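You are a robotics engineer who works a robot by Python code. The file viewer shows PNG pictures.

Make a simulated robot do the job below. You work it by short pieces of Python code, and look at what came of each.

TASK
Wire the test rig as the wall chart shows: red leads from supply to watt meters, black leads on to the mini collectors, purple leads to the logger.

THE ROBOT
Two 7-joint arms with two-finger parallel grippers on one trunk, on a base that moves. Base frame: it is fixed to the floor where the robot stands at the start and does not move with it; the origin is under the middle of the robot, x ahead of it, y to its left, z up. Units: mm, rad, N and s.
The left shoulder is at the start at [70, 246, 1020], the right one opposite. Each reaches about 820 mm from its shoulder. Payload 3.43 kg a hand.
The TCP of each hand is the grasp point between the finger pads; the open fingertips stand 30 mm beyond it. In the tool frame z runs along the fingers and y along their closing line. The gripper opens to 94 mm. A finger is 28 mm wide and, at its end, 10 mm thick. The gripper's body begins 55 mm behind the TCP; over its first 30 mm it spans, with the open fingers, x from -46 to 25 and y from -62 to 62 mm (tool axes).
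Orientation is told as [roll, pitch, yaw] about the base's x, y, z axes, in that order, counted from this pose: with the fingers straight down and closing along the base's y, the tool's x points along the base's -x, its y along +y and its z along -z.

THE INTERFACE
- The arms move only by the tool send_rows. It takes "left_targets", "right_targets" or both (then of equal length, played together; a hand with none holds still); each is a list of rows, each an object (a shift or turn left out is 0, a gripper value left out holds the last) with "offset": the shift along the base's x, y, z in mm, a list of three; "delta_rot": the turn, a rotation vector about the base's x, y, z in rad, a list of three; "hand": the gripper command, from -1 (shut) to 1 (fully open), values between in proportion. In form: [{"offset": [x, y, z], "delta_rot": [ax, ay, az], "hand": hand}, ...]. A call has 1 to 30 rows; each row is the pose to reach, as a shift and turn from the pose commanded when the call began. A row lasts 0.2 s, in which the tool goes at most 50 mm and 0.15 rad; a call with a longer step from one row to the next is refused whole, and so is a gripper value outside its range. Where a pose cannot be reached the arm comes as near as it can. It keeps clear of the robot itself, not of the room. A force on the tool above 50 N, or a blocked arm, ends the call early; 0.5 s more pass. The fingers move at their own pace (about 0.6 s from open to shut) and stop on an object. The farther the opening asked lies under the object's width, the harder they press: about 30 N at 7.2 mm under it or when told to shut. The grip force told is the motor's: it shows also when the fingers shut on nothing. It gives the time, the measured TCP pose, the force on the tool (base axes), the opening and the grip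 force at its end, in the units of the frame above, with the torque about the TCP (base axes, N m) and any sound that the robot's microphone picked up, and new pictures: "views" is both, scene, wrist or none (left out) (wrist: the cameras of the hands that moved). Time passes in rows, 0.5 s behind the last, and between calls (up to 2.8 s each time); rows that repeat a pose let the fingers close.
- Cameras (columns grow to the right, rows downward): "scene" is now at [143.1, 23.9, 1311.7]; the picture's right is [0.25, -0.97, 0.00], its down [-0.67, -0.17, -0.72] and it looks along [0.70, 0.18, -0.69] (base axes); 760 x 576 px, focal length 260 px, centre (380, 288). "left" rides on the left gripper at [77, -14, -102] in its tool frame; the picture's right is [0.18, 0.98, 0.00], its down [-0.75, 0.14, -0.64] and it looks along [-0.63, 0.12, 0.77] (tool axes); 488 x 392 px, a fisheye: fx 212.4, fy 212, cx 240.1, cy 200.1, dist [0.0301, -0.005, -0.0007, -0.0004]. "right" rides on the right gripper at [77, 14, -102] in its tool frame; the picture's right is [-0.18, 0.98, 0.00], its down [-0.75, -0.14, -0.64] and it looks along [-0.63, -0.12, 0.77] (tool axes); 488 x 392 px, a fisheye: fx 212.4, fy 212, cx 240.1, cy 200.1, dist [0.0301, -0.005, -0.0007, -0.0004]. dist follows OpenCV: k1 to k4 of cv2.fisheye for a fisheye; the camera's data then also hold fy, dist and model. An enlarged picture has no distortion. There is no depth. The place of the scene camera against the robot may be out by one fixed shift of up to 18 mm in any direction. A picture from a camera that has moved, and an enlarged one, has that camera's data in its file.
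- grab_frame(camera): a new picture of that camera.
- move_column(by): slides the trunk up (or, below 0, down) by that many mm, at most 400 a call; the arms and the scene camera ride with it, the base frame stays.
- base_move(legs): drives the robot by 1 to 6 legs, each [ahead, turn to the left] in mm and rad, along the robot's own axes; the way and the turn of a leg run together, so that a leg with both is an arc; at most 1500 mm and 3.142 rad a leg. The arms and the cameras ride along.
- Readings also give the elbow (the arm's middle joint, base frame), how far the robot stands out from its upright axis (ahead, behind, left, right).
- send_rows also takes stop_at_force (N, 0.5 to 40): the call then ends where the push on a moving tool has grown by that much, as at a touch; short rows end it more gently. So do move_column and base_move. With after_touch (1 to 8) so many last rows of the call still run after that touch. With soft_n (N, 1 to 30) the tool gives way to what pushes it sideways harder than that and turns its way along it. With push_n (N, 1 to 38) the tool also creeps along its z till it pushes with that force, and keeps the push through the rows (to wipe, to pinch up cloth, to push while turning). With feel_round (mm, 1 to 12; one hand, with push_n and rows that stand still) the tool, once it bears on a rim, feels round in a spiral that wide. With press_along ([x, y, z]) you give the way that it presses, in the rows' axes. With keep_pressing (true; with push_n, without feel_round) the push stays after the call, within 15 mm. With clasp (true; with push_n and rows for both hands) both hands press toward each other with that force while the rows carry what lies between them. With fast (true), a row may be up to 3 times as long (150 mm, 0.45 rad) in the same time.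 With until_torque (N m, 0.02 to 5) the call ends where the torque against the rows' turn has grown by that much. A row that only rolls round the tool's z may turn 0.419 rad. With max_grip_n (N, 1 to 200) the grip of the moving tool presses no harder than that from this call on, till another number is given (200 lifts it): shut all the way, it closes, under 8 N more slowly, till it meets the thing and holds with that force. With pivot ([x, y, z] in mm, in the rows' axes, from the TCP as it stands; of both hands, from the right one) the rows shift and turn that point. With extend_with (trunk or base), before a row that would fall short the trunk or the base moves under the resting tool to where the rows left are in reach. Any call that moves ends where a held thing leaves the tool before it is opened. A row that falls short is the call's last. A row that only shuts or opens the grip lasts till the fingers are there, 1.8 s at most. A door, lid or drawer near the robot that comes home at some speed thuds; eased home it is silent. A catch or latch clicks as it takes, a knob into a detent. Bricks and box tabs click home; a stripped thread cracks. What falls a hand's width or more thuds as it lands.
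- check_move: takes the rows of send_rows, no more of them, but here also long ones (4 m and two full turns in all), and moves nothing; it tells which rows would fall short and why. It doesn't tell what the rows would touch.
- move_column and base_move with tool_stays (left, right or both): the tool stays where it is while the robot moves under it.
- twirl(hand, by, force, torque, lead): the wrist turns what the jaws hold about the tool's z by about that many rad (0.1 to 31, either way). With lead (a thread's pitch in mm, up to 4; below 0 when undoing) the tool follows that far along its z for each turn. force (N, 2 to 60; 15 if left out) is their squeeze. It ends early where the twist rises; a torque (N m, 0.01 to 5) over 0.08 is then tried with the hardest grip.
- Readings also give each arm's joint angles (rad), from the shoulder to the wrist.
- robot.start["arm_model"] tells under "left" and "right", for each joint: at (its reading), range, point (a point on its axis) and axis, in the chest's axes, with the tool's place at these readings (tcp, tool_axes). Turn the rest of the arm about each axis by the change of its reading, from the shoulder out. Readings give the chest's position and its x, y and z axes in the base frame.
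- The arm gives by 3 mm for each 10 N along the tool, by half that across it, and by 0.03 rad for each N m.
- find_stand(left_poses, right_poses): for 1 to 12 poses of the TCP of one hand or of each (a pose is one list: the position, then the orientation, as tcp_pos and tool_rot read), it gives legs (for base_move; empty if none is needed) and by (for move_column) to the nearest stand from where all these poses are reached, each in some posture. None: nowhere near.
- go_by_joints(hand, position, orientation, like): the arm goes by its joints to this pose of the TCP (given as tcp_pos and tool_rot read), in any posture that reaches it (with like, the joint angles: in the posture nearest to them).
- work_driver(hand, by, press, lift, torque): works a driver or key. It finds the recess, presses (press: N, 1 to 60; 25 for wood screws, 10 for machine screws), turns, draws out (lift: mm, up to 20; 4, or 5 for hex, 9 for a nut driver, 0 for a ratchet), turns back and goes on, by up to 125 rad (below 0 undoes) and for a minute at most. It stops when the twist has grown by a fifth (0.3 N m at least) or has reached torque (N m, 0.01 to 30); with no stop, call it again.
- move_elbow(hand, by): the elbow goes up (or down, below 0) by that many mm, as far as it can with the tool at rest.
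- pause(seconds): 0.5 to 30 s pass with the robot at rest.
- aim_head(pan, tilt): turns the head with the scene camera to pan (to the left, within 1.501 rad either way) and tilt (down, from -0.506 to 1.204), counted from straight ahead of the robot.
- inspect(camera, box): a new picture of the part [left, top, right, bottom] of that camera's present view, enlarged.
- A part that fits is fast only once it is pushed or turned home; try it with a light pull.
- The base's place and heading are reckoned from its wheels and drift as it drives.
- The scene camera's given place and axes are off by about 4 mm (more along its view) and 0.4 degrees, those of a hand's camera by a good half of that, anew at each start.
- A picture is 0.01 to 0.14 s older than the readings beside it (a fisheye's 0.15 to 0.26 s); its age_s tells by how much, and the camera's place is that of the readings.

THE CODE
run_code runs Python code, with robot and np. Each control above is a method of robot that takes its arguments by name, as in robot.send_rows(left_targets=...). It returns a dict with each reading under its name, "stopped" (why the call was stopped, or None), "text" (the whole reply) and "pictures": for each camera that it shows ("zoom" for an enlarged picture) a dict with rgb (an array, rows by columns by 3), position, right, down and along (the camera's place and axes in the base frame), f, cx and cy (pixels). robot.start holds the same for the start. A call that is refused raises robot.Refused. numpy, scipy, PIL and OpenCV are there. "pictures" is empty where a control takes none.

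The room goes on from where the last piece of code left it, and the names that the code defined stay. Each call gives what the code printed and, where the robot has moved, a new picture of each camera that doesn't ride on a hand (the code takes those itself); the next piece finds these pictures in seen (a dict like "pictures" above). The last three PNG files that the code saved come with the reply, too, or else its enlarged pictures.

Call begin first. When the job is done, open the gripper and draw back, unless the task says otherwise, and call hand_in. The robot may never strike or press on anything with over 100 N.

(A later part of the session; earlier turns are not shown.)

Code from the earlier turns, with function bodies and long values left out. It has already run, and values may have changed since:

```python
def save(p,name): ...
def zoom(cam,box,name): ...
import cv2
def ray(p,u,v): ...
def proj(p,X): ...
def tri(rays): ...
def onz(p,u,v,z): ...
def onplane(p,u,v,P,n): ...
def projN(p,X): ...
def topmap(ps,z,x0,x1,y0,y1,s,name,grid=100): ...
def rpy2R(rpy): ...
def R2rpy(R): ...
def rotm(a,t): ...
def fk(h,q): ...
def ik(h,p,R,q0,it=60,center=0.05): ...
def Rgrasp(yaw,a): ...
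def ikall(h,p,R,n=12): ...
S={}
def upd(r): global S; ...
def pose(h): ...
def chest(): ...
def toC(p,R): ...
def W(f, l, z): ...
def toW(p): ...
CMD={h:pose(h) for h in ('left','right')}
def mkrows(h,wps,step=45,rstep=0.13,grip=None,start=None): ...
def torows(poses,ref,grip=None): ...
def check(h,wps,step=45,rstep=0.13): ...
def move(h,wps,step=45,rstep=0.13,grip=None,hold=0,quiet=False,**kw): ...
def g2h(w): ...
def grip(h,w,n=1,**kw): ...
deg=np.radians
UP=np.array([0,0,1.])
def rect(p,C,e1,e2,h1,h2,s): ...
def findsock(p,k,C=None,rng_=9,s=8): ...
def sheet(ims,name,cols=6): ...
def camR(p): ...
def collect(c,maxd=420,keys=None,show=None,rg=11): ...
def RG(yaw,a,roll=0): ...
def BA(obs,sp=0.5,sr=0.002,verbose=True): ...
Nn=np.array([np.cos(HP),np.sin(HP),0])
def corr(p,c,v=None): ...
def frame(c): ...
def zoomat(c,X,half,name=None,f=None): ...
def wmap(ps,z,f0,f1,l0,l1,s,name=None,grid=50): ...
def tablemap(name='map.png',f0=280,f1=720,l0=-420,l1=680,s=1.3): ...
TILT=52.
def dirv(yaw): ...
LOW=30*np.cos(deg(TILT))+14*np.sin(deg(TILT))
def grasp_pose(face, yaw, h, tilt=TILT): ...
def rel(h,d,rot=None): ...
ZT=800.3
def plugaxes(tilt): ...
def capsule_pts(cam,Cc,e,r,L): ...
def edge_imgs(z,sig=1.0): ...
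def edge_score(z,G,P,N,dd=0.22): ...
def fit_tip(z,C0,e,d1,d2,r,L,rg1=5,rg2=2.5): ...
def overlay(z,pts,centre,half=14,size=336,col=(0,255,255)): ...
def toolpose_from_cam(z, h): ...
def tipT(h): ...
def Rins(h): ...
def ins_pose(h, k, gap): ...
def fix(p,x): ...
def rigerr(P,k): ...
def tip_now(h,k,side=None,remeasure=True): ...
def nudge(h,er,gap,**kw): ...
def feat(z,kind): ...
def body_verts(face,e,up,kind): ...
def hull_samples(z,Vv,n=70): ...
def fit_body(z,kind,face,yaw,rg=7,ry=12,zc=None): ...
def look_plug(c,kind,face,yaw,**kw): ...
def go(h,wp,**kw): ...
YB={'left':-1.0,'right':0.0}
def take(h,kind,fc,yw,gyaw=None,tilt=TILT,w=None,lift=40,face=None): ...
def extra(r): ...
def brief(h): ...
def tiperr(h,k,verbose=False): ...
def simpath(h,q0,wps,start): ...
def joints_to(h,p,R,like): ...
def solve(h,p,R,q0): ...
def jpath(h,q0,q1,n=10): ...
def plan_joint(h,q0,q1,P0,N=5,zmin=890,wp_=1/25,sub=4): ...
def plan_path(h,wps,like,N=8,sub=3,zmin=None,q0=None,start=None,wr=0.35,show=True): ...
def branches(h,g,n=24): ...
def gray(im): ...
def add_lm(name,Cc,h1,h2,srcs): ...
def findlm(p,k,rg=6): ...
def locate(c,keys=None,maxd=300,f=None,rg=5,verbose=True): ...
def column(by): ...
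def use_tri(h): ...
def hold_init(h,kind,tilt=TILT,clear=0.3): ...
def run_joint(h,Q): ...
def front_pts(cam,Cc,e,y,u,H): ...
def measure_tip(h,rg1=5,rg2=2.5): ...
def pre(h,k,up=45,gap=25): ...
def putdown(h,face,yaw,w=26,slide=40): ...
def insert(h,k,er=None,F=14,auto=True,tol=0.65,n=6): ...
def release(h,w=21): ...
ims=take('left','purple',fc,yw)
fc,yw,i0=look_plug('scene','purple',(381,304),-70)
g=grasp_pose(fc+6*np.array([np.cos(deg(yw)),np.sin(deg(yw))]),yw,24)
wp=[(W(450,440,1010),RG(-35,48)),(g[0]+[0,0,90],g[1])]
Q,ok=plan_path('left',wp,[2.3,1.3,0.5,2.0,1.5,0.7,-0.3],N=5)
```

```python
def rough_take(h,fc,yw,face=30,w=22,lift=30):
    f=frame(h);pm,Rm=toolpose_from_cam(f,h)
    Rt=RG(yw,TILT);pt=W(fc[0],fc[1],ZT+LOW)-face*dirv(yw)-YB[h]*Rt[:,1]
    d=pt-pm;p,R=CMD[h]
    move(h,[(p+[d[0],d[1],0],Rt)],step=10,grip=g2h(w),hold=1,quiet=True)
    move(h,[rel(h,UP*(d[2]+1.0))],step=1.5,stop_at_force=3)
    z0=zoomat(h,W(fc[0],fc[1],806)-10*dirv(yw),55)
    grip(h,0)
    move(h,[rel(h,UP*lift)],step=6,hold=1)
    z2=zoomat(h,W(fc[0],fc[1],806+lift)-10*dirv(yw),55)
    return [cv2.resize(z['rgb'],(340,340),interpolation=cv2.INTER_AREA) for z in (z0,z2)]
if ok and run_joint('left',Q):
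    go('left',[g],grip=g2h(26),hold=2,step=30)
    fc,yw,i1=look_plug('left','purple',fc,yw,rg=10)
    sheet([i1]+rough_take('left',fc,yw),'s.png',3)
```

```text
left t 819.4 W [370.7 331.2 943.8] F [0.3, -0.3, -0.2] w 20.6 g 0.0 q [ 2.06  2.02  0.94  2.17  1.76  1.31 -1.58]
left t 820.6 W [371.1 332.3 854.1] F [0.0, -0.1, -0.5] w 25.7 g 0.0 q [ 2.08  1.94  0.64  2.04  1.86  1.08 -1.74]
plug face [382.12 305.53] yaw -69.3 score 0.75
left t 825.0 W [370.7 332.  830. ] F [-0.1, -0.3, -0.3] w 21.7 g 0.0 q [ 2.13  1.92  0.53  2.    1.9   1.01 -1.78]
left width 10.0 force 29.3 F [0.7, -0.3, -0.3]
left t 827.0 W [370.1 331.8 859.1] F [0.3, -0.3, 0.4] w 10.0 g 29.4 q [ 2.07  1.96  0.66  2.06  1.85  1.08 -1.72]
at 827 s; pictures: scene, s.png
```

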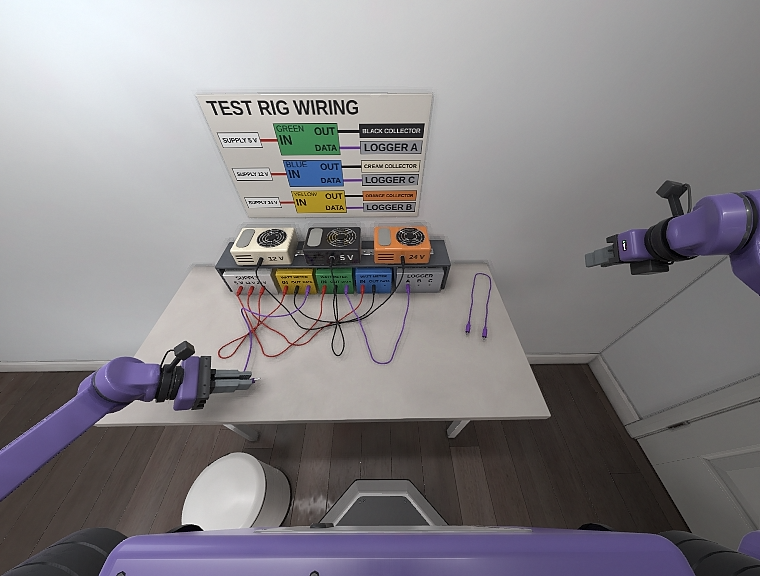

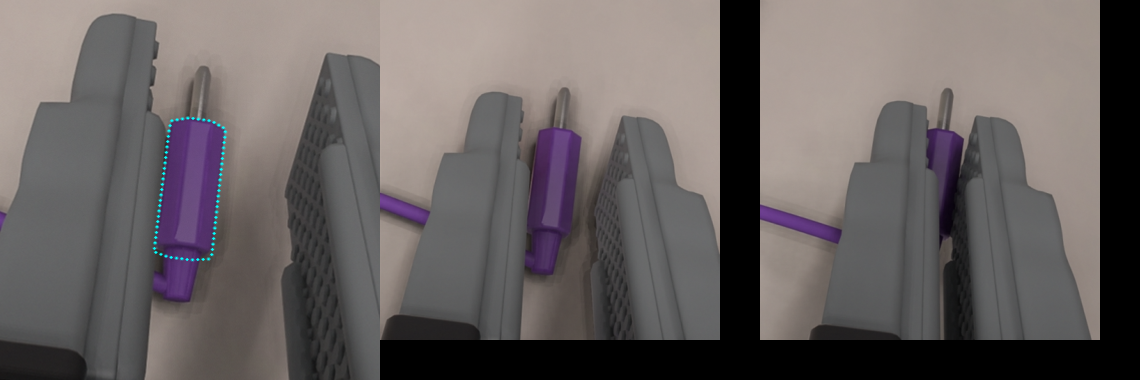

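```python
wp=[(W(390,320,940),RG(-68,TILT)),(W(430,100,950),RG(-62,TILT)),(W(460,-90,910),RG(-60,TILT))]
if go('left',wp,step=18,rstep=0.1):
    putdown('left',(500,-175),-60,slide=25)
    fc,yw,i1=look_plug('left','purple',(497,-170),-60,rg=10,ry=21)
    sheet([i1],'s.png',1)
```

```text
left t 833.2 W [459.9 -91.3 909. ] F [-0.3, -0.2, 0.6] w 10.0 g 30.3 q [1.54 0.48 1.25 1.98 0.5  0.64 0.81]
  ! ['stopped in row 9 (left hand): force stop']
left t 837.9 W [ 482.6 -144.1  829.3] F [0.1, -1.0, 0.3] w 10.0 g 30.1 q [1.34 0.26 1.24 1.64 0.38 0.56 0.86]
left width 26.0 force 0.2 F [-0.1, -0.4, 1.7]
plug face [ 500.62 -164.28] yaw -81.1 score 0.41
at 840 s; pictures: scene, s.png
```

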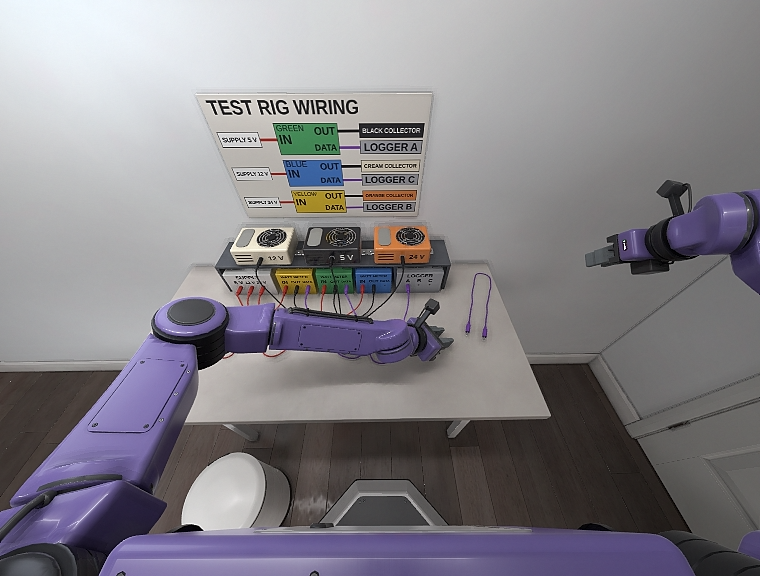

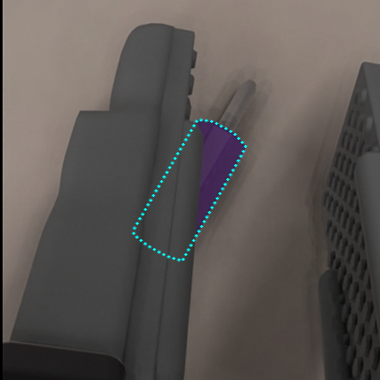

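```python
g=grasp_pose(fc,yw,22)
go('left',[g],grip=g2h(30),hold=2,step=10,rstep=0.08)
fc,yw,i1=look_plug('left','purple',fc,yw,rg=8,ry=15)
sheet([i1],'s.png',1);save(frame('left'),'left.png')
```

```text
left t 841.2 W [ 494.8 -126.7  852.7] F [-0.1, 0.5, -0.8] w 30.0 g 0.0 q [ 1.84  0.03  0.7   1.53  1.14 -0.25  0.84]
plug face [ 499.9  -164.28] yaw -81.5 score 0.82
at 841 s; pictures: scene, s.png, left.png
```

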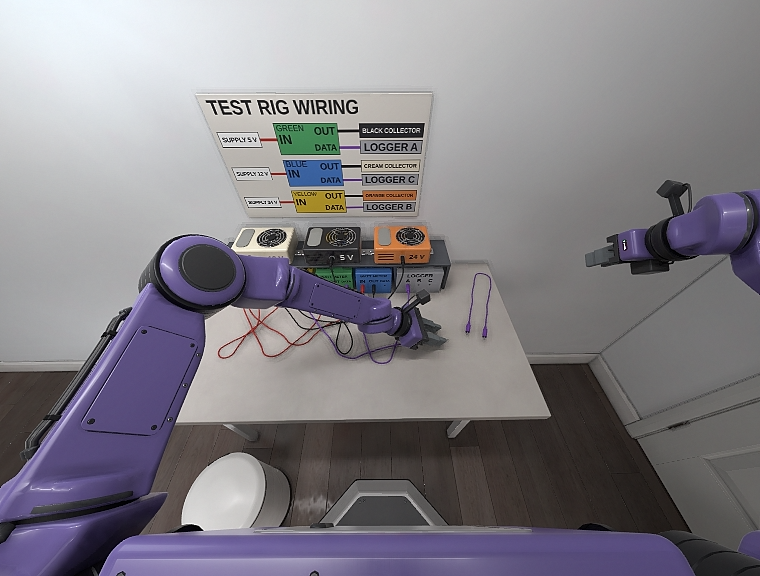

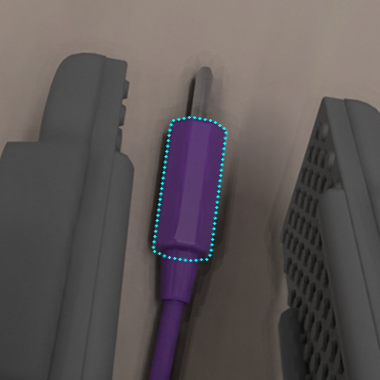

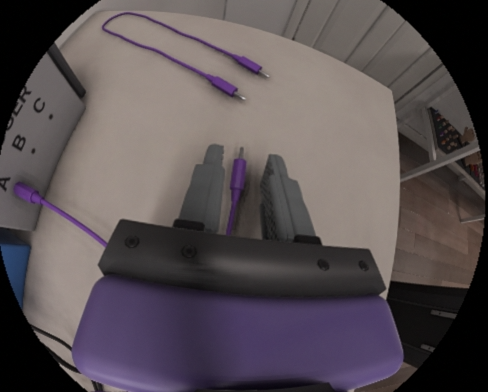

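```python
ims=take('left','purple',fc,yw,w=26)
if ims:
    sheet(ims,'s0.png',2)
    move('left',[rel('left',UP*25)],step=15,quiet=True)
    Q,ok=plan_path('left',[(W(540,-120,895),RG(0,TILT))],[1.4,0.0,1.3,1.4,0.05,1.55,1.2],N=6)
    if ok and run_joint('left',Q):
        p,R=ins_pose('left','LB',25)
        print(check('left',[(p,R),ins_pose('left','LB',-22)]))
        go('left',[(p-15*Nn+10*UP,R),(p,R)],step=12,hold=2)
        er=tip_now('left','LB');save(frame('left'),'left.png')
```

```text
! ['stopped in row 6 (left hand): force stop']
touch at z 829.5 (expected 829.8) F [0.0, 0.3, 0.6]
left width 9.9 force 29.9 F [0.1, -0.1, -0.5]
tip s 47.89 y -1.06 hg -24.30 (moved -0.36 -0.06) score 11.36
left t 847.9 W [ 494.6 -130.7  869.2] F [0.7, 1.1, 0.0] w 9.8 g 29.7 q [ 1.89  0.01  0.7   1.55  1.13 -0.27  0.9 ]
tip s 47.88 y -0.80 hg -24.30 (moved -0.02 0.26) score 14.35
plan: end err 0.0 margin 0.35, max dev 3 mm 4 deg, lowest 892, max step 0.37
[[ 1.97  0.    0.69  1.58  1.13 -0.29  0.98]
 [ 1.89  0.12  0.85  1.65  0.87  0.08  1.08]
 [ 1.79  0.17  0.99  1.7   0.61  0.45  1.19]
 [ 1.69  0.17  1.09  1.72  0.41  0.8   1.27]
 [ 1.6   0.12  1.18  1.69  0.25  1.12  1.29]
 [ 1.51  0.05  1.25  1.6   0.13  1.42  1.28]
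 [ 1.43 -0.05  1.33  1.47  0.01  1.68  1.25]]
left t 855.9 W [ 540.7 -118.9  889.1] F [0.4, -0.6, 0.1] w 9.8 g 30.0 q [ 1.46 -0.06  1.31  1.47  0.04  1.68  1.27]
every row is in reach
left t 857.8 W [ 597.9 -113.9  866.5] F [0.4, 0.1, 0.6] w 9.8 g 30.0 q [ 1.37 -0.08  1.33  1.24  0.07  1.48  1.23]
tip s 47.86 y -0.53 hg -24.30 (moved -0.02 0.27) score 12.93
left fix [-0.71  0.48 -0.68 -0.01 -1.81  1.77] n 9 median mrad 0.23 out []
own cam: tip centre err (n,l,z) [-30.9   -1.44   1.89]
at 858 s; pictures: scene, s0.png, s.png, left.png
```

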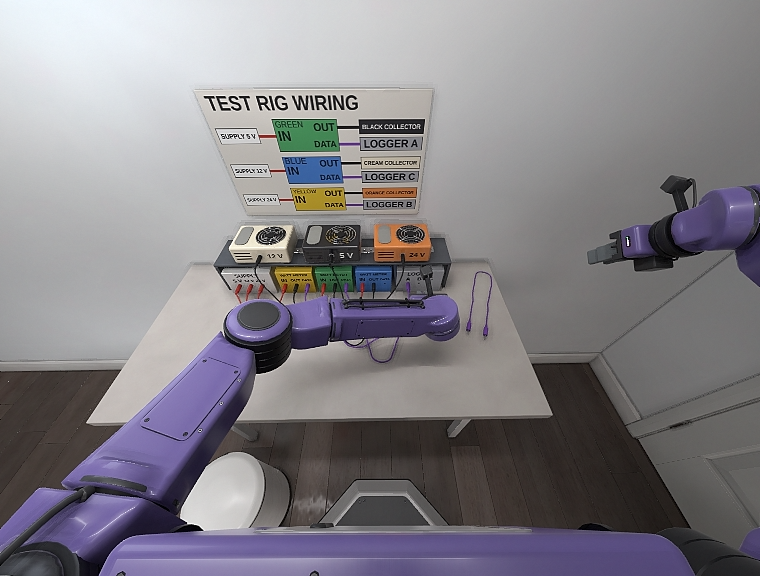

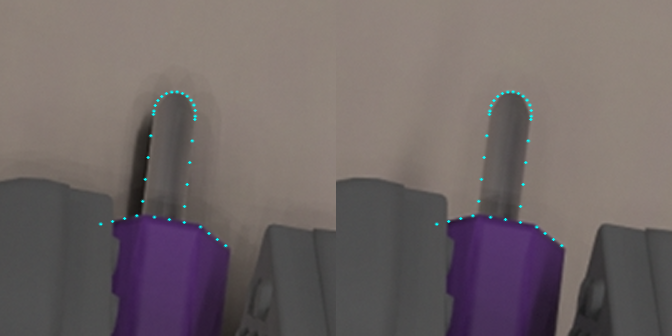

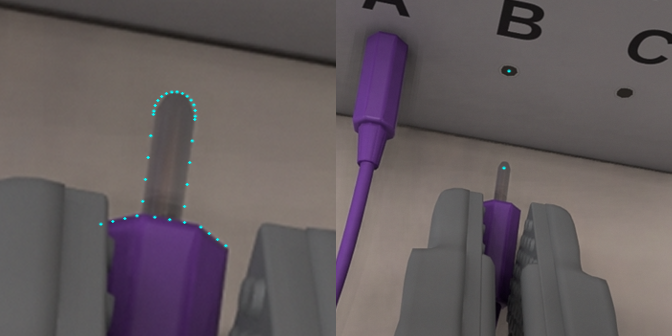

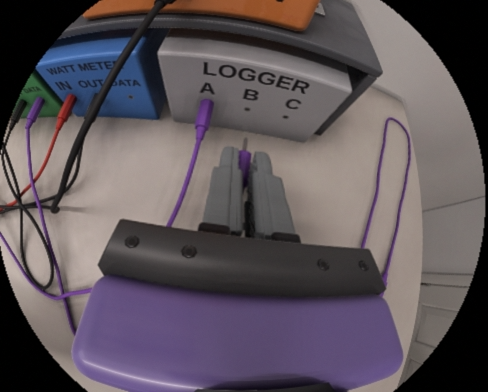

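```python
if insert('left','LB',tol=0.5):
    move('left',[(W(510,-50,1020),RG(0,48)),(W(530,520,1100),RG(0,35))],quiet=True)
    ps=tablemap(f1=820)
```

```text
tip err [-30.91  -1.44   1.6 ]
  tip err [-6.54 -0.39  0.  ]
  ! ['heard: snap', 'stopped in row 26 (left hand): force stop']
left t 864.8 W [ 640.9 -112.1  864.2] F [-2.1, 2.3, -1.3] w 9.8 g 29.9 q [ 1.34 -0.14  1.38  1.01  0.14  1.33  1.17]
  tip err [12.69 -0.24 -0.43]
snap True good True
left width 20.6 force 0.2 F [-0.5, 0.1, 0.1]
left t 868.0 W [ 547.3 -113.   920.3] F [0.5, -0.4, 0.9] w 20.6 g 0.2 q [ 1.52 -0.02  1.33  1.51  0.1   1.68  1.24]
at 872 s; pictures: scene, s.png, map.png
```

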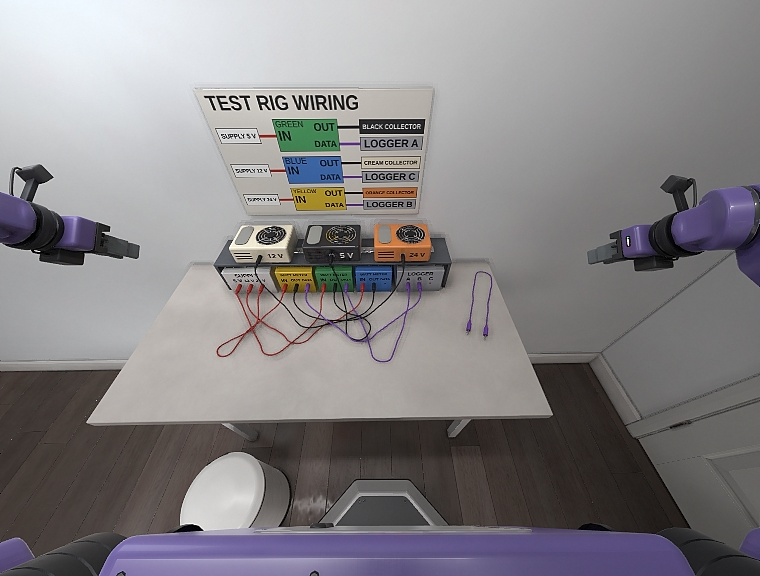

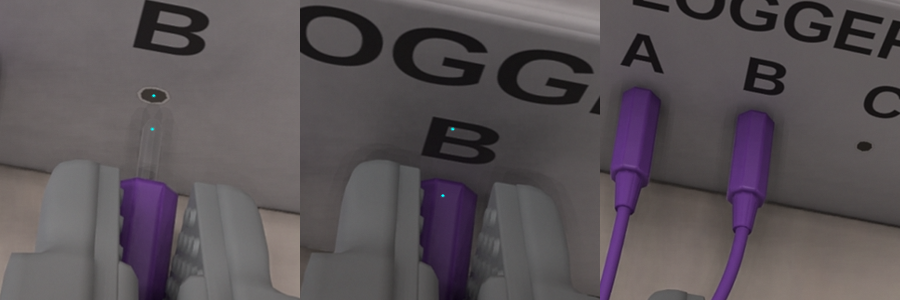

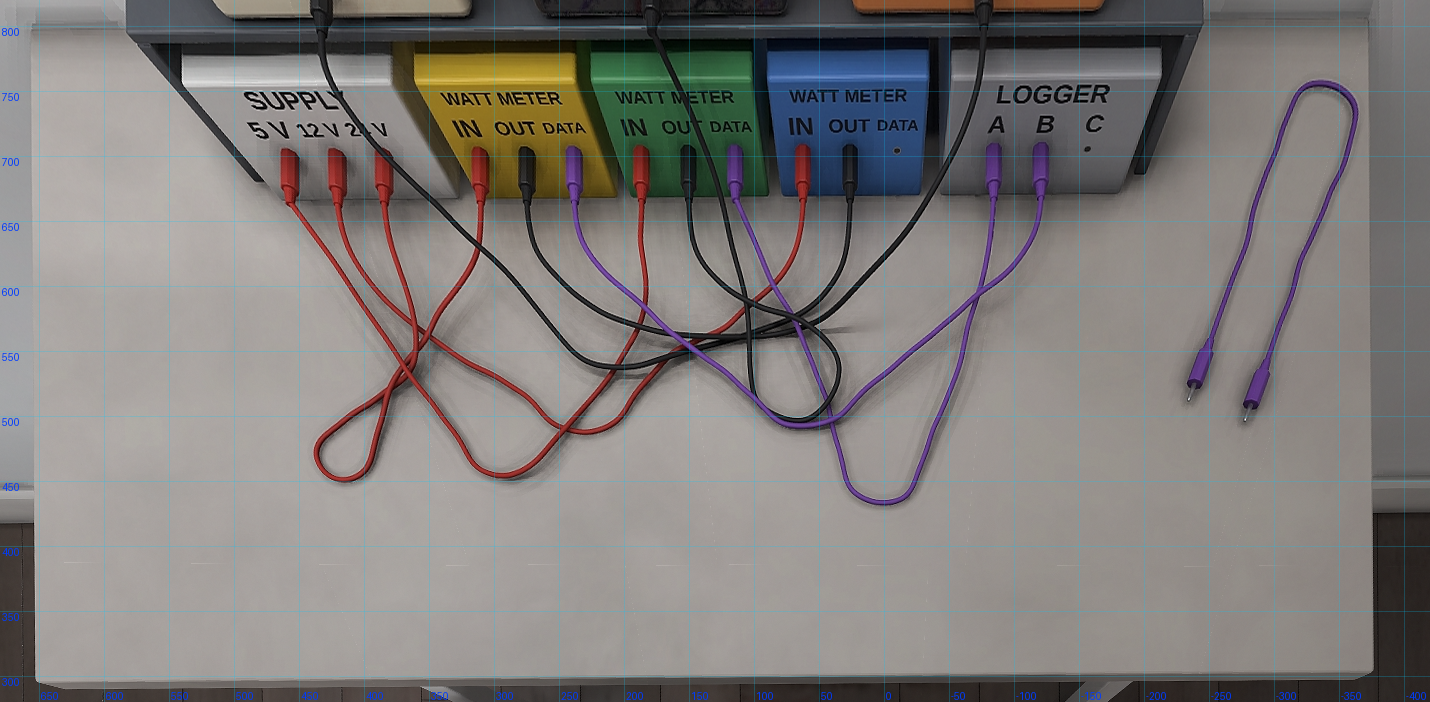

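```python
fc,yw,i0=look_plug('scene','purple',(523,-238),161)
fcb,ywb,i1=look_plug('scene','purple',(507,-282),161)
c,Rc=chest();print(c)
for nm,ff,yy in (('a',fc,yw),('b',fcb,ywb)):
  g=grasp_pose(ff,yy,0)
  for dz in (0,-70,-140):
    p,R=toC(*g);o=ikall('right',p-[0,0,dz],R,14)
    print(nm,dz,[(round(float(a),2),b,cc[3].round(0)) for a,b,cc in o[:1]])
g=grasp_pose(fc,yw,0)
print(robot.find_stand(right_poses=[[float(x) for x in list(g[0])+list(R2rpy(g[1]))]])['text'])
```

```text
plug face [ 524.17 -238.72] yaw 159.9 score 0.55
plug face [ 508.34 -281.94] yaw 159.5 score 0.54
[ 125.3  126.2 1138.1]
a 0 []
a -70 []
a -140 []
b 0 []
b -70 []
b -140 []
legs: [[150.0, 0.0]]
by: -100.0
at 872 s; pictures: scene, 2685_zoom.png, 2687_zoom.png
```

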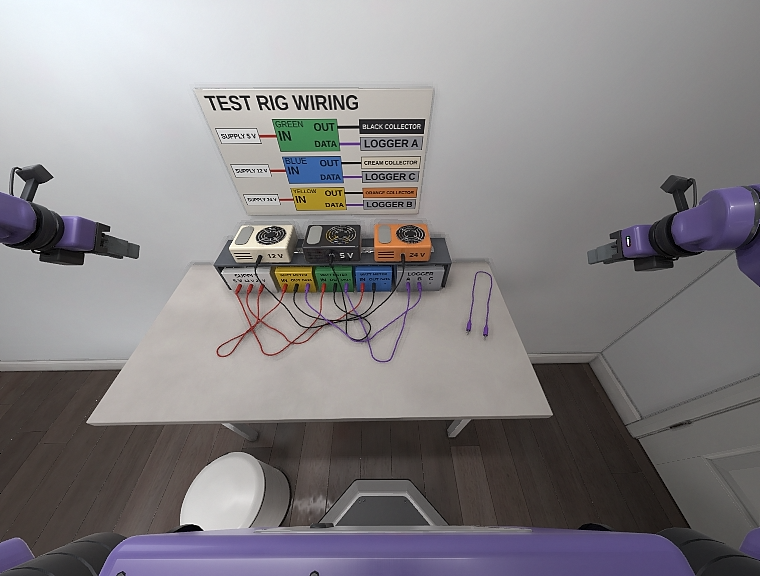

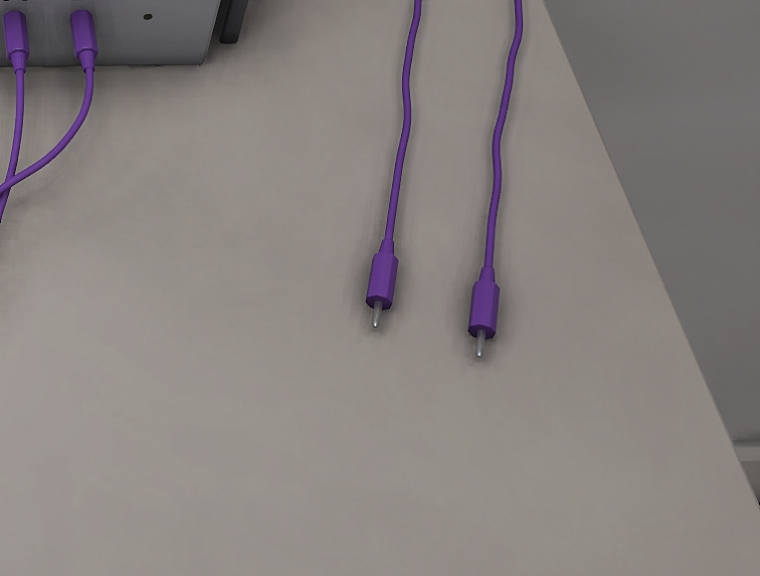

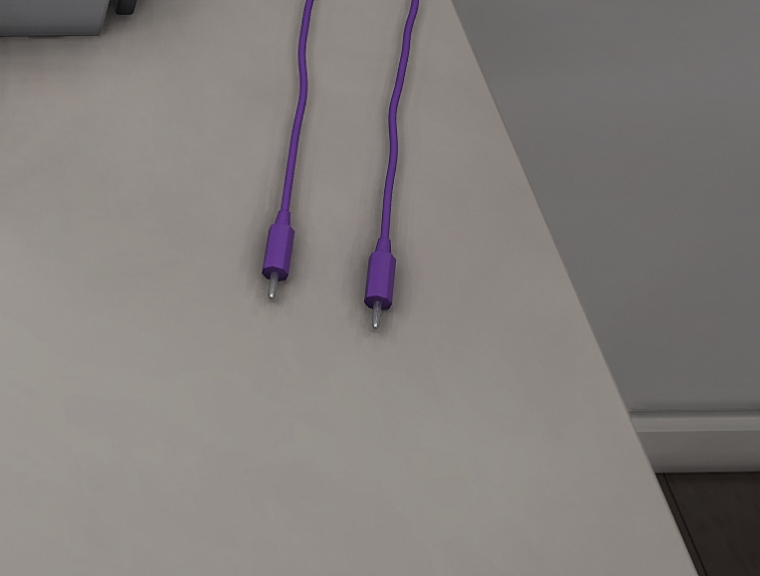

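```python
def vpose(fc,yw,hyaw,hh):
    return (W(fc[0],fc[1],ZT+30+hh)-13*dirv(yw),RG(hyaw,0))
g=vpose(fc,yw,yw-180,22)
wp=[(W(520,-300,980),RG(-10,15)),(g[0]+UP*50,g[1]),g]
print(check('right',wp+[(W(440,-170,850),RG(yw-180-60,0))]))
go('right',wp,grip=g2h(28),hold=2,step=30)
fc,yw,i1=look_plug('right','purple',fc,yw,rg=10)
sheet([i1],'s.png',1)
```

```text
every row is in reach
right t 874.8 W [ 535.9 -244.4  854.5] F [-0.2, -0.2, 0.3] w 28.0 g 0.1 q [1.58 0.86 1.32 1.62 1.09 1.57 0.65]
plug face [ 527.34 -239.49] yaw 159.9 score 0.72
at 875 s; pictures: scene, s.png
```

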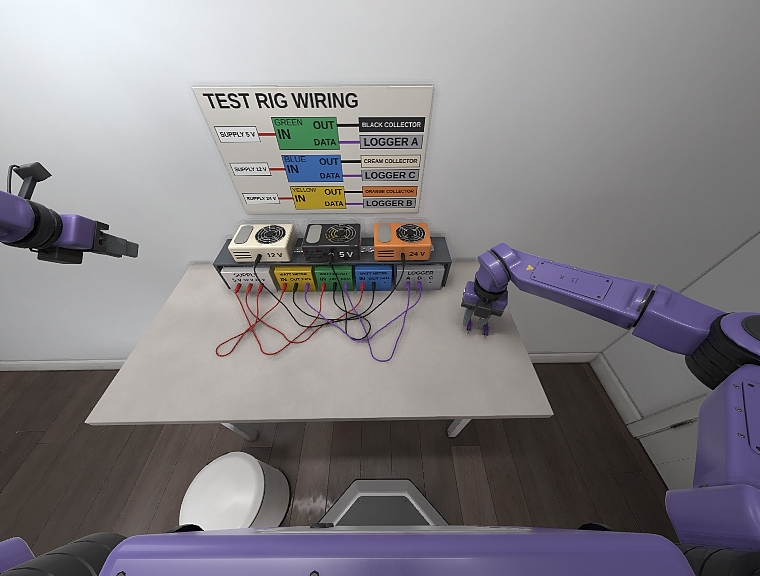

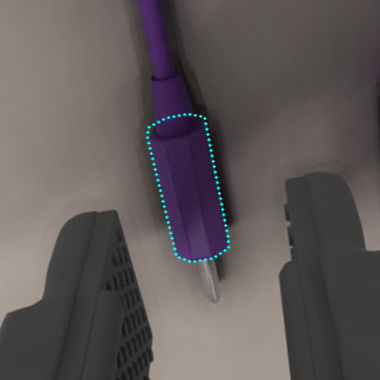

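```python
def vmove(h,fc,yw,hyaw,to,tyaw,via=()):
    f=frame(h);pm,Rm=toolpose_from_cam(f,h)
    pt,Rt=vpose(fc,yw,hyaw,0);d=pt-pm;p,R=CMD[h]
    move(h,[(p+[d[0],d[1],0],Rt)],step=10,hold=1,quiet=True)
    if move(h,[rel(h,UP*(d[2]+5))],step=4,stop_at_force=4,quiet=True):
        move(h,[rel(h,-UP*11)],step=1,stop_at_force=3,quiet=True)
    move(h,[rel(h,UP*1.5)]);z0=CMD[h][0][2]
    grip(h,0)
    if not 8<S[h+'_grip_width']<12: return False
    move(h,[rel(h,UP*15)],step=6,quiet=True)
    wp=[vpose(a,b,hyaw+b-yw,15) for a,b in list(via)+[(to,tyaw)]]
    if not go(h,wp,step=15,rstep=0.1,quiet=True): return False
    move(h,[rel(h,UP*(z0+0.5-CMD[h][0][2]))],step=2,stop_at_force=3)
    grip(h,28);move(h,[rel(h,UP*70)],step=15,quiet=True)
    return True
if vmove('right',fc,yw,yw-180,(420,-130),112,via=[((450,-190),140)]):
    move('right',[(W(520,-450,1060),RG(0,35))],quiet=True)
    ps=tablemap(f1=820,l0=-420,l1=150)
```

```text
! ['stopped in row 9 (right hand): force stop']
right t 879.8 W [ 540.8 -241.9  831.4] F [0.1, 1.1, 0.4] w 27.8 g 0.0 q [1.53 0.82 1.31 1.57 1.09 1.52 0.66]
right width 10.2 force 29.6 F [0.2, 0.8, -0.2]
right t 886.3 W [ 424.2 -141.2  832.8] F [0.3, 0.1, 0.1] w 10.2 g 29.5 q [1.45 0.82 1.37 2.01 0.89 1.61 1.92]
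right width 27.8 force 0.0 F [-0.2, -0.3, 0.2]
at 891 s; pictures: scene, map.png
```

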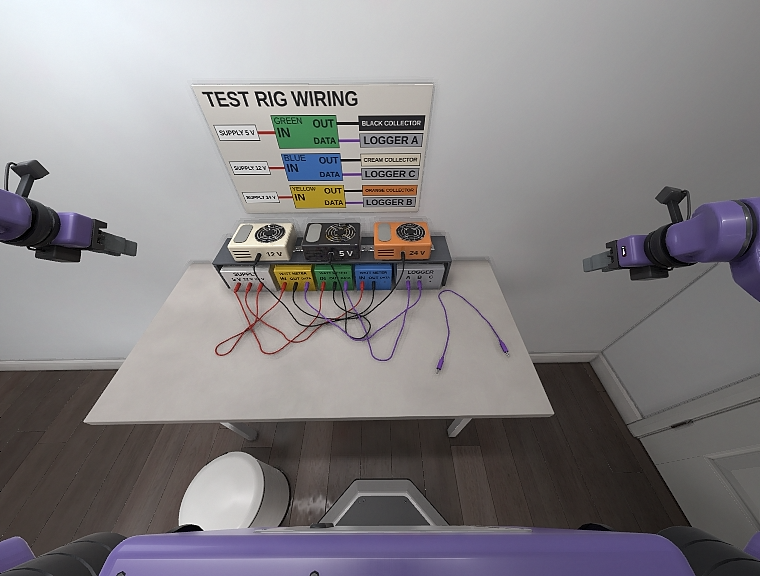

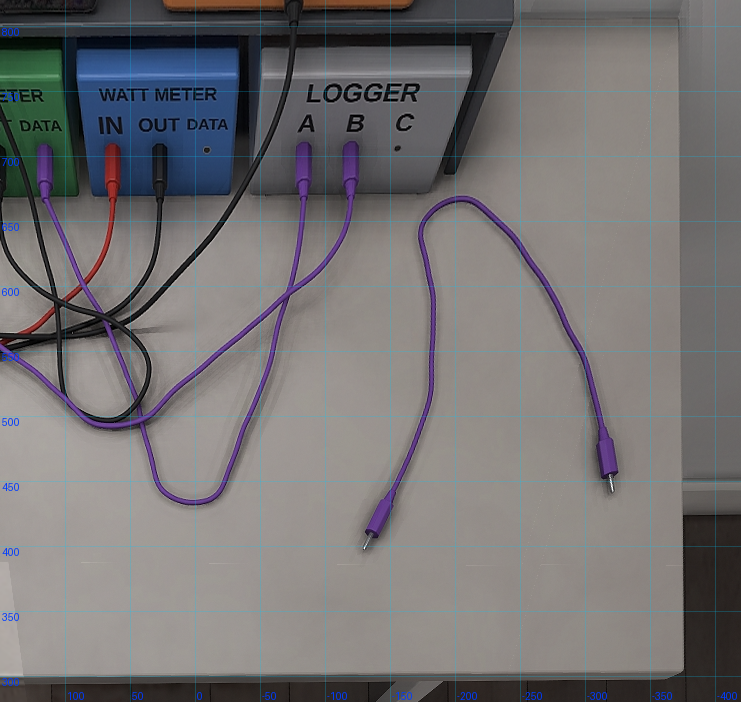

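```python
fc,yw,i0=look_plug('scene','purple',(456,-318),188)
g=grasp_pose(fc,yw,22);print(S['chest position'],S['right_joint angles'])
sq=branches('right',grasp_pose(fc,yw,0))
sheet([i0],'s.png',1)
```

```text
plug face [ 454.37 -318.84] yaw 189.6 score 0.56
[125.7, 127.2, 1131.2] [2.037, 1.571, 1.347, 1.923, 1.019, 1.457, -0.051]
right 0.59 [ 1.67  0.19  0.26  0.8   0.38 -2.28  0.74] elbow [ 357. -294.    0.]
right 0.58 [1.67 0.2  0.28 0.8  1.85 2.28 2.23] elbow [ 357. -296.   -0.]
at 891 s; pictures: s.png
```

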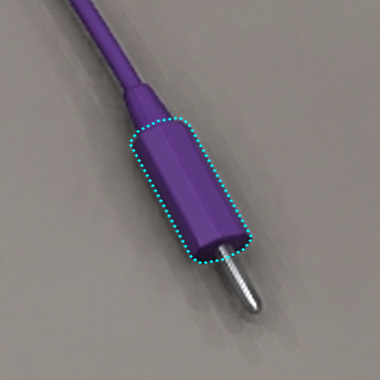

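```python
Q,ok=plan_path('right',[(W(490,-290,1000),RG(90,42)),(g[0]+[0,0,80],RG(yw,TILT))],[1.9,0.3,0.3,0.95,0.35,-2.3,0.8],N=9)
if ok and run_joint('right',Q):
    go('right',[g],grip=g2h(28),hold=2,step=30)
    fc,yw,i1=look_plug('right','purple',fc+[4,0],yw,rg=10)
    sheet([i0,i1],'s.png',2)
```

```text
plan: end err 0.0 margin 0.51, max dev 67 mm 40 deg, lowest 932, max step 1.96
[[ 2.04  1.57  1.35  1.92  1.02  1.46 -0.05]
 [ 2.28  1.61  1.07  1.96  1.24  1.34 -0.37]
 [ 2.51  1.63  0.81  2.01  1.34  1.28 -0.6 ]
 [ 2.73  1.68  0.47  2.18  1.19  1.   -0.39]
 [ 2.75  0.69 -0.26  1.96  1.1  -0.96  0.68]
 [ 2.53  0.34 -0.21  1.65  0.91 -1.48  1.12]
 [ 2.32  0.3  -0.13  1.38  0.91 -1.84  1.13]
 [ 2.17  0.25 -0.06  1.2   0.86 -2.09  1.04]
 [ 2.06  0.18 -0.    1.08  0.76 -2.25  0.9 ]
 [ 1.97  0.11  0.04  1.01  0.62 -2.36  0.71]]
at 891 s; pictures: none, as the robot has not moved
```

```python
pR=(W(470,-315,1060),RG(189,40))
q=solve('right',*pR,[2.2,0.3,0.2,1.1,0.45,-2.3,0.8])
jpath('right',S['right_joint angles'],q,6)
```

```text
ik [ 2.43  0.17  0.05  1.33  0.54 -2.26  0.67] 0.0 0.53
0.0 [ 522. -449. 1060.] yaw -0 tilt 35 y-slope 0 wrist [ 413. -448. 1216.]
0.2 [ 630. -391. 1088.] yaw 3 tilt 58 y-slope 18 wrist [ 468. -399. 1188.]
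0.3 [ 679. -289. 1112.] yaw 21 tilt 75 y-slope 38 wrist [ 508. -355. 1161.]
0.5 [ 659. -186. 1099.] yaw 48 tilt 77 y-slope 55 wrist [ 536. -324. 1141.]
0.7 [ 589. -143. 1050.] yaw 80 tilt 63 y-slope 55 wrist [ 558. -309. 1138.]
0.8 [ 513. -198. 1013.] yaw 121 tilt 40 y-slope 31 wrist [ 577. -303. 1158.]
1.0 [ 470. -315. 1060.] yaw 189 tilt 40 y-slope 0 wrist [ 591. -296. 1206.]
at 891 s; pictures: none, as the robot has not moved
```

```python
joints_to('right',*pR,q)
go('right',[(g[0]+[0,0,60],g[1]),g],grip=g2h(28),hold=2,step=30)
fc,yw,i1=look_plug('right','purple',fc+[4,0],yw,rg=10)
sheet([i0,i1],'s.png',2)
```

```text
right t 896.1 W [ 469.4 -315.1 1060. ] F [-0.7, -0.3, 0.3] w 27.8 g 0.1 q [ 2.43  0.14  0.02  1.33  0.55 -2.24  0.64]
right t 898.1 W [ 490.2 -312.3  850.9] F [-0.4, -0.4, 0.9] w 27.8 g 0.2 q [ 1.74  0.09  0.03  0.84  0.57 -2.24  0.63]
plug face [ 459.56 -316.63] yaw 189.3 score 0.80
at 898 s; pictures: scene, s.png
```

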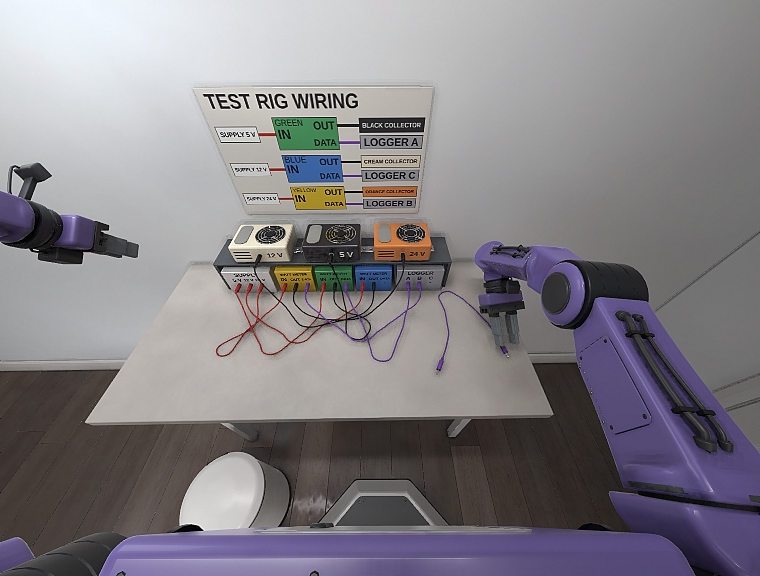

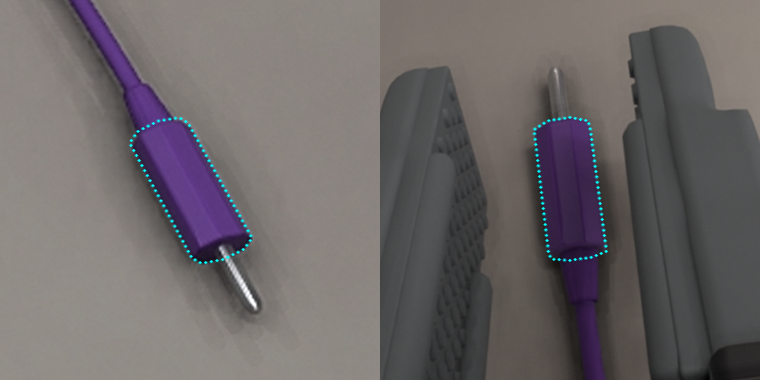

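```python
ims=take('right','purple',fc,yw,face=34.5)
if ims:
    sheet(ims,'s0.png',2)
    move('right',[rel('right',UP*40)],step=15,quiet=True)
    Q,ok=plan_path('right',[(W(470,-210,920),RG(100,48)),(W(500,-160,915),RG(40,50)),(W(540,-150,895),RG(0,TILT))],[1.7,0.8,1.0,2.0,0.1,1.3,1.3],N=10)
```

```text
! ['stopped in row 10 (right hand): force stop']
touch at z 829.9 (expected 829.8) F [0.0, -0.9, 0.4]
right width 10.0 force 30.3 F [-0.2, -0.6, 0.6]
tip s 47.24 y 0.02 hg -21.80 (moved 1.69 0.02) score 9.26
right t 905.1 W [ 495.1 -312.8  868.5] F [0.8, -1.0, -0.7] w 10.0 g 29.8 q [ 1.77  0.09  0.02  0.85  0.6  -2.29  0.65]
tip s 47.26 y 0.06 hg -21.80 (moved 0.03 0.03) score 13.31
plan: end err 0.0 margin 0.38, max dev 3 mm 4 deg, lowest 895, max step 0.50
[[ 1.88  0.09  0.02  0.93  0.64 -2.34  0.68]
 [ 1.96  0.19  0.09  1.03  0.69 -2.21  0.89]
 [ 2.03  0.31  0.15  1.17  0.7  -2.01  1.05]
 [ 2.13  0.43  0.18  1.36  0.66 -1.73  1.17]
 [ 2.25  0.56  0.19  1.58  0.58 -1.4   1.24]
 [ 2.35  0.69  0.19  1.8   0.49 -1.01  1.31]
 [ 2.41  0.81  0.21  1.97  0.41 -0.59  1.35]
 [ 2.39  0.92  0.29  2.13  0.33 -0.13  1.36]
 [ 2.24  0.97  0.49  2.23  0.26  0.37  1.37]
 [ 1.98  0.92  0.77  2.22  0.17  0.87  1.39]
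 [ 1.69  0.82  1.06  2.13  0.03  1.34  1.38]]
at 906 s; pictures: scene, s0.png
```

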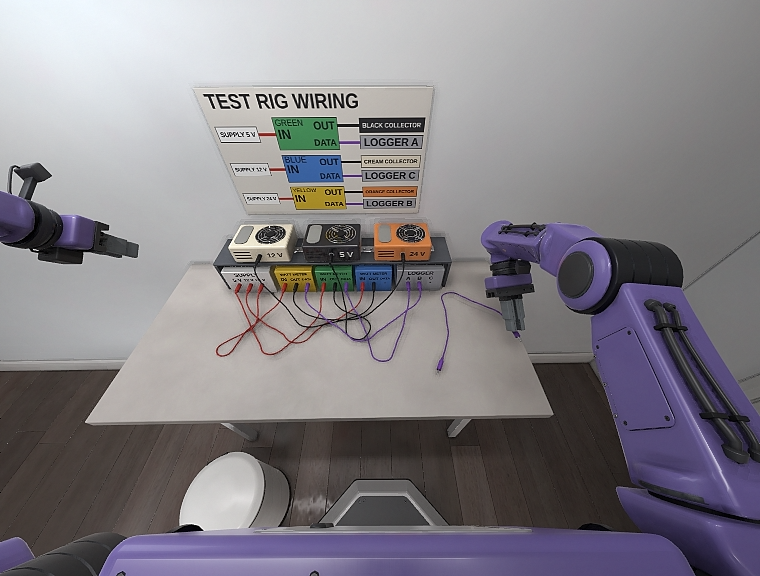

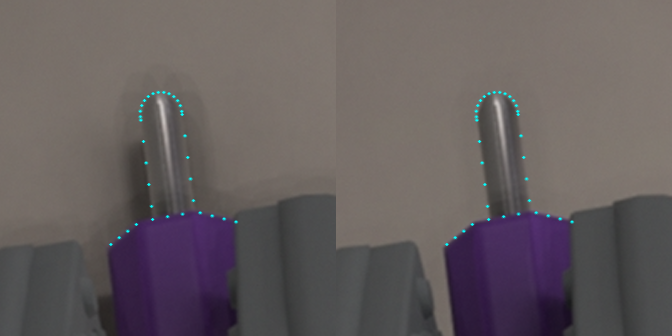

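```python
if ok and run_joint('right',Q):
    p,R=ins_pose('right','LC',25)
    go('right',[(p-15*Nn+10*UP,R),(p,R)],step=12,hold=2)
    er=tip_now('right','LC');save(frame('right'),'right.png')
```

```text
right t 918.3 W [ 539.9 -151.   893.4] F [0.3, 1.0, -0.1] w 10.0 g 29.9 q [1.68 0.82 1.07 2.13 0.03 1.35 1.37]
right t 920.0 W [ 598.1 -146.1  862.8] F [0.6, 0.0, -1.1] w 10.0 g 29.9 q [1.59 0.71 1.1  1.86 0.08 1.17 1.4 ]
tip s 47.24 y -0.21 hg -21.80 (moved -0.02 -0.26) score 12.09
right fix [-0.94  1.51 -3.1   1.21 -0.53 -0.85] n 10 median mrad 0.51 out []
own cam: tip centre err (n,l,z) [-28.82   1.04  -0.52]
at 920 s; pictures: scene, s.png, right.png
```

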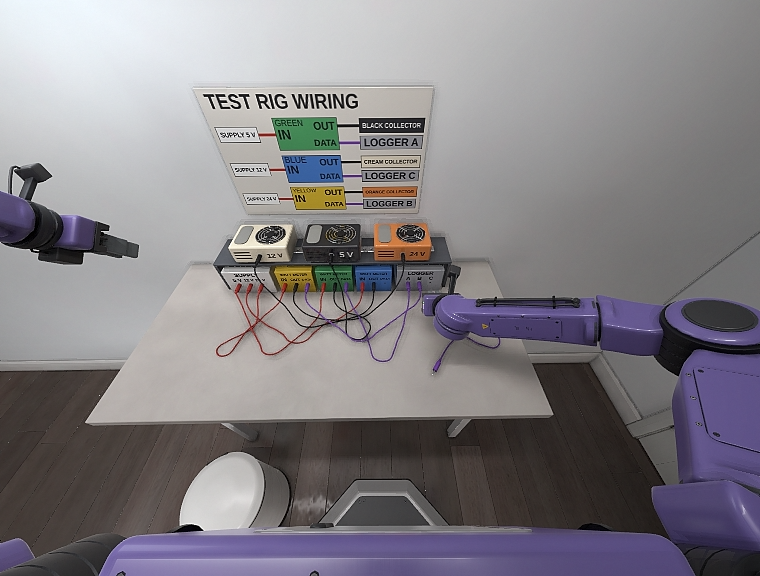

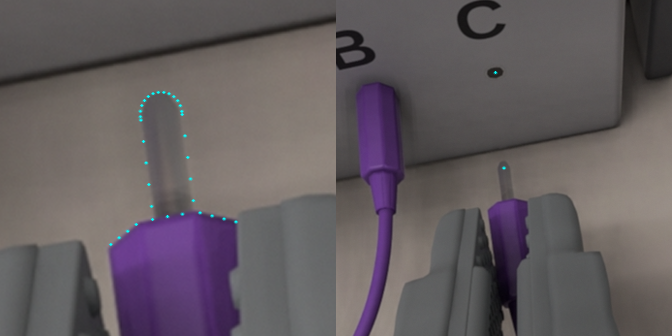

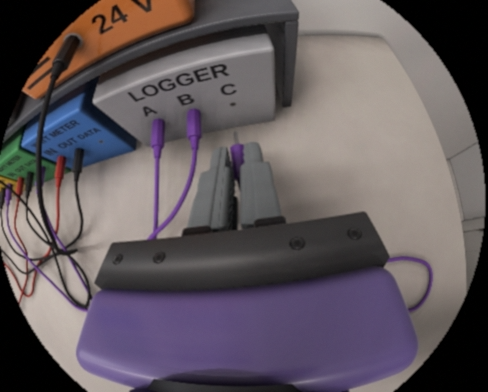

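```python
if insert('right','LC',tol=0.5):
    fr=frame('right');zr=zoomat('right',W(590,-10,860),75,'zr.png',fr)
    move('right',[(W(520,-250,1020),RG(0,48)),(W(530,-450,1080),RG(0,35))],quiet=True)
    ps=tablemap(f1=820,l0=-420,l1=150)
    fs=frame('scene');zs=zoomat('scene',W(590,-10,860),50,None,fs)
```

```text
tip err [-28.82   1.04  -0.82]
  tip err [-4.64 -0.37  0.19]
  ! ['heard: snap']
right t 926.3 W [ 638.3 -146.9  863.4] F [-12.5, 3.2, -0.3] w 10.0 g 30.1 q [1.57 0.64 1.13 1.69 0.21 1.06 1.34]
  tip err [12.08  0.1   0.14]
snap True good True
right width 21.2 force 0.0 F [0.7, 0.4, 0.9]
right t 930.8 W [ 549.7 -148.7  918.5] F [-0.1, 0.5, 0.2] w 21.2 g 0.1 q [1.74 0.82 1.08 2.12 0.11 1.33 1.33]
at 933 s; pictures: scene, s.png, zr.png, map.png
```

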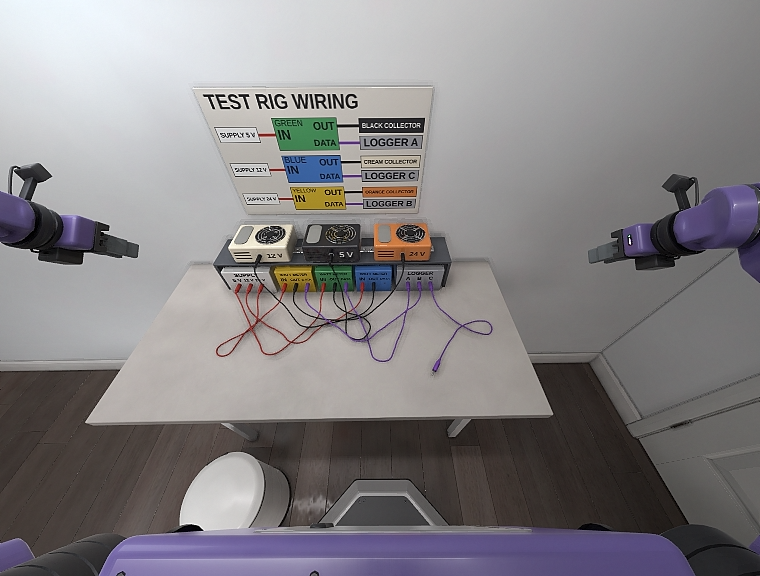

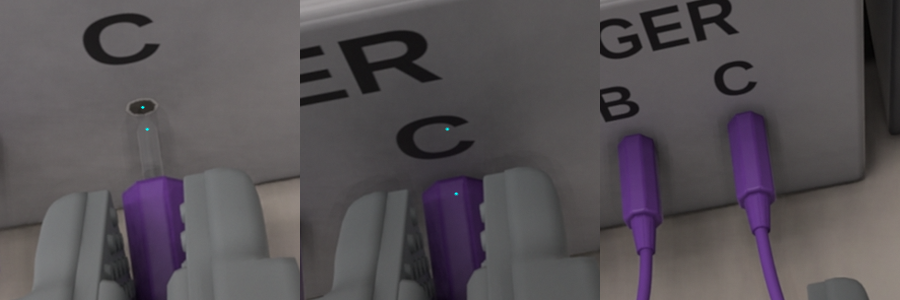

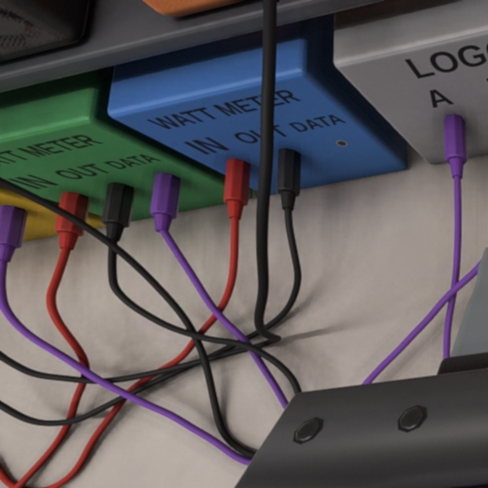

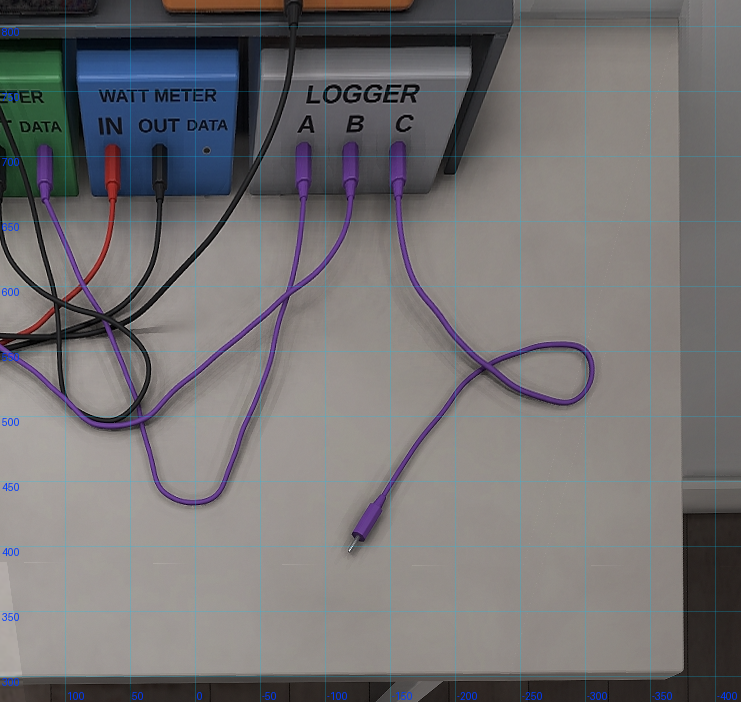

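```python
for (u,v) in [(292,40),(288,90),(272,150),(245,200),(205,245),(165,285),(125,317)]:
    P=W(820-v/1.3,150-u/1.3,ZT+5);o=fs['position'];best=None
    for zz in np.arange(803,945,1.):
        Xp=o+(P-o)*(zz-o[2])/(P[2]-o[2]);a,b=proj(zr,Xp);e=abs(a-(268.5-0.022*b))
        if best is None or e<best[0]: best=(e,toW(Xp).round(0),round(b))
    print(best)
fc,yw,i0=look_plug('scene','purple',(409,-125),148)
g=grasp_pose(fc,yw,22)
Q,ok=plan_path('right',[(W(490,-250,1000),RG(60,45)),(g[0]+[0,0,80],g[1])],[1.9,0.55,0.5,1.35,0.35,-1.75,1.2],N=8,show=False)
if ok and run_joint('right',Q):
    go('right',[g],grip=g2h(28),hold=2,step=30)
    fc,yw,i1=look_plug('right','purple',fc+[4,-2],yw,rg=10)
    sheet([i0,i1],'s.png',2)
```

```text
(np.float64(0.45214370841148366), array([647., -56., 939.]), 12)
(np.float64(0.8583509529852336), array([620., -54., 936.]), 89)
(np.float64(0.09856590629004813), array([593., -45., 926.]), 182)
(np.float64(0.5274116729671618), array([576., -30., 910.]), 251)
(np.float64(0.8912321173467035), array([567.,  -5., 885.]), 296)
(np.float64(0.12895461161861022), array([562.,  22., 857.]), 326)
(np.float64(0.6890416744092818), array([561.,  52., 827.]), 342)
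plug face [ 407.12 -125.51] yaw 148.2 score 0.59
plan: end err 0.0 margin 0.86, max dev 32 mm 25 deg, lowest 932, max step 1.27
right t 944.6 W [ 438.7 -147.   932.9] F [-0.8, -0.2, -0.5] w 21.2 g 0.1 q [ 2.03  0.46  0.6   1.47  0.38 -1.76  1.38]
right t 945.6 W [ 436.9 -143.7  851.2] F [1.0, 0.2, -0.6] w 28.1 g 0.0 q [ 1.84  0.41  0.59  1.37  0.32 -1.66  1.26]
plug face [ 414.91 -126.12] yaw 148.1 score 0.70
at 946 s; pictures: scene, s.png
```

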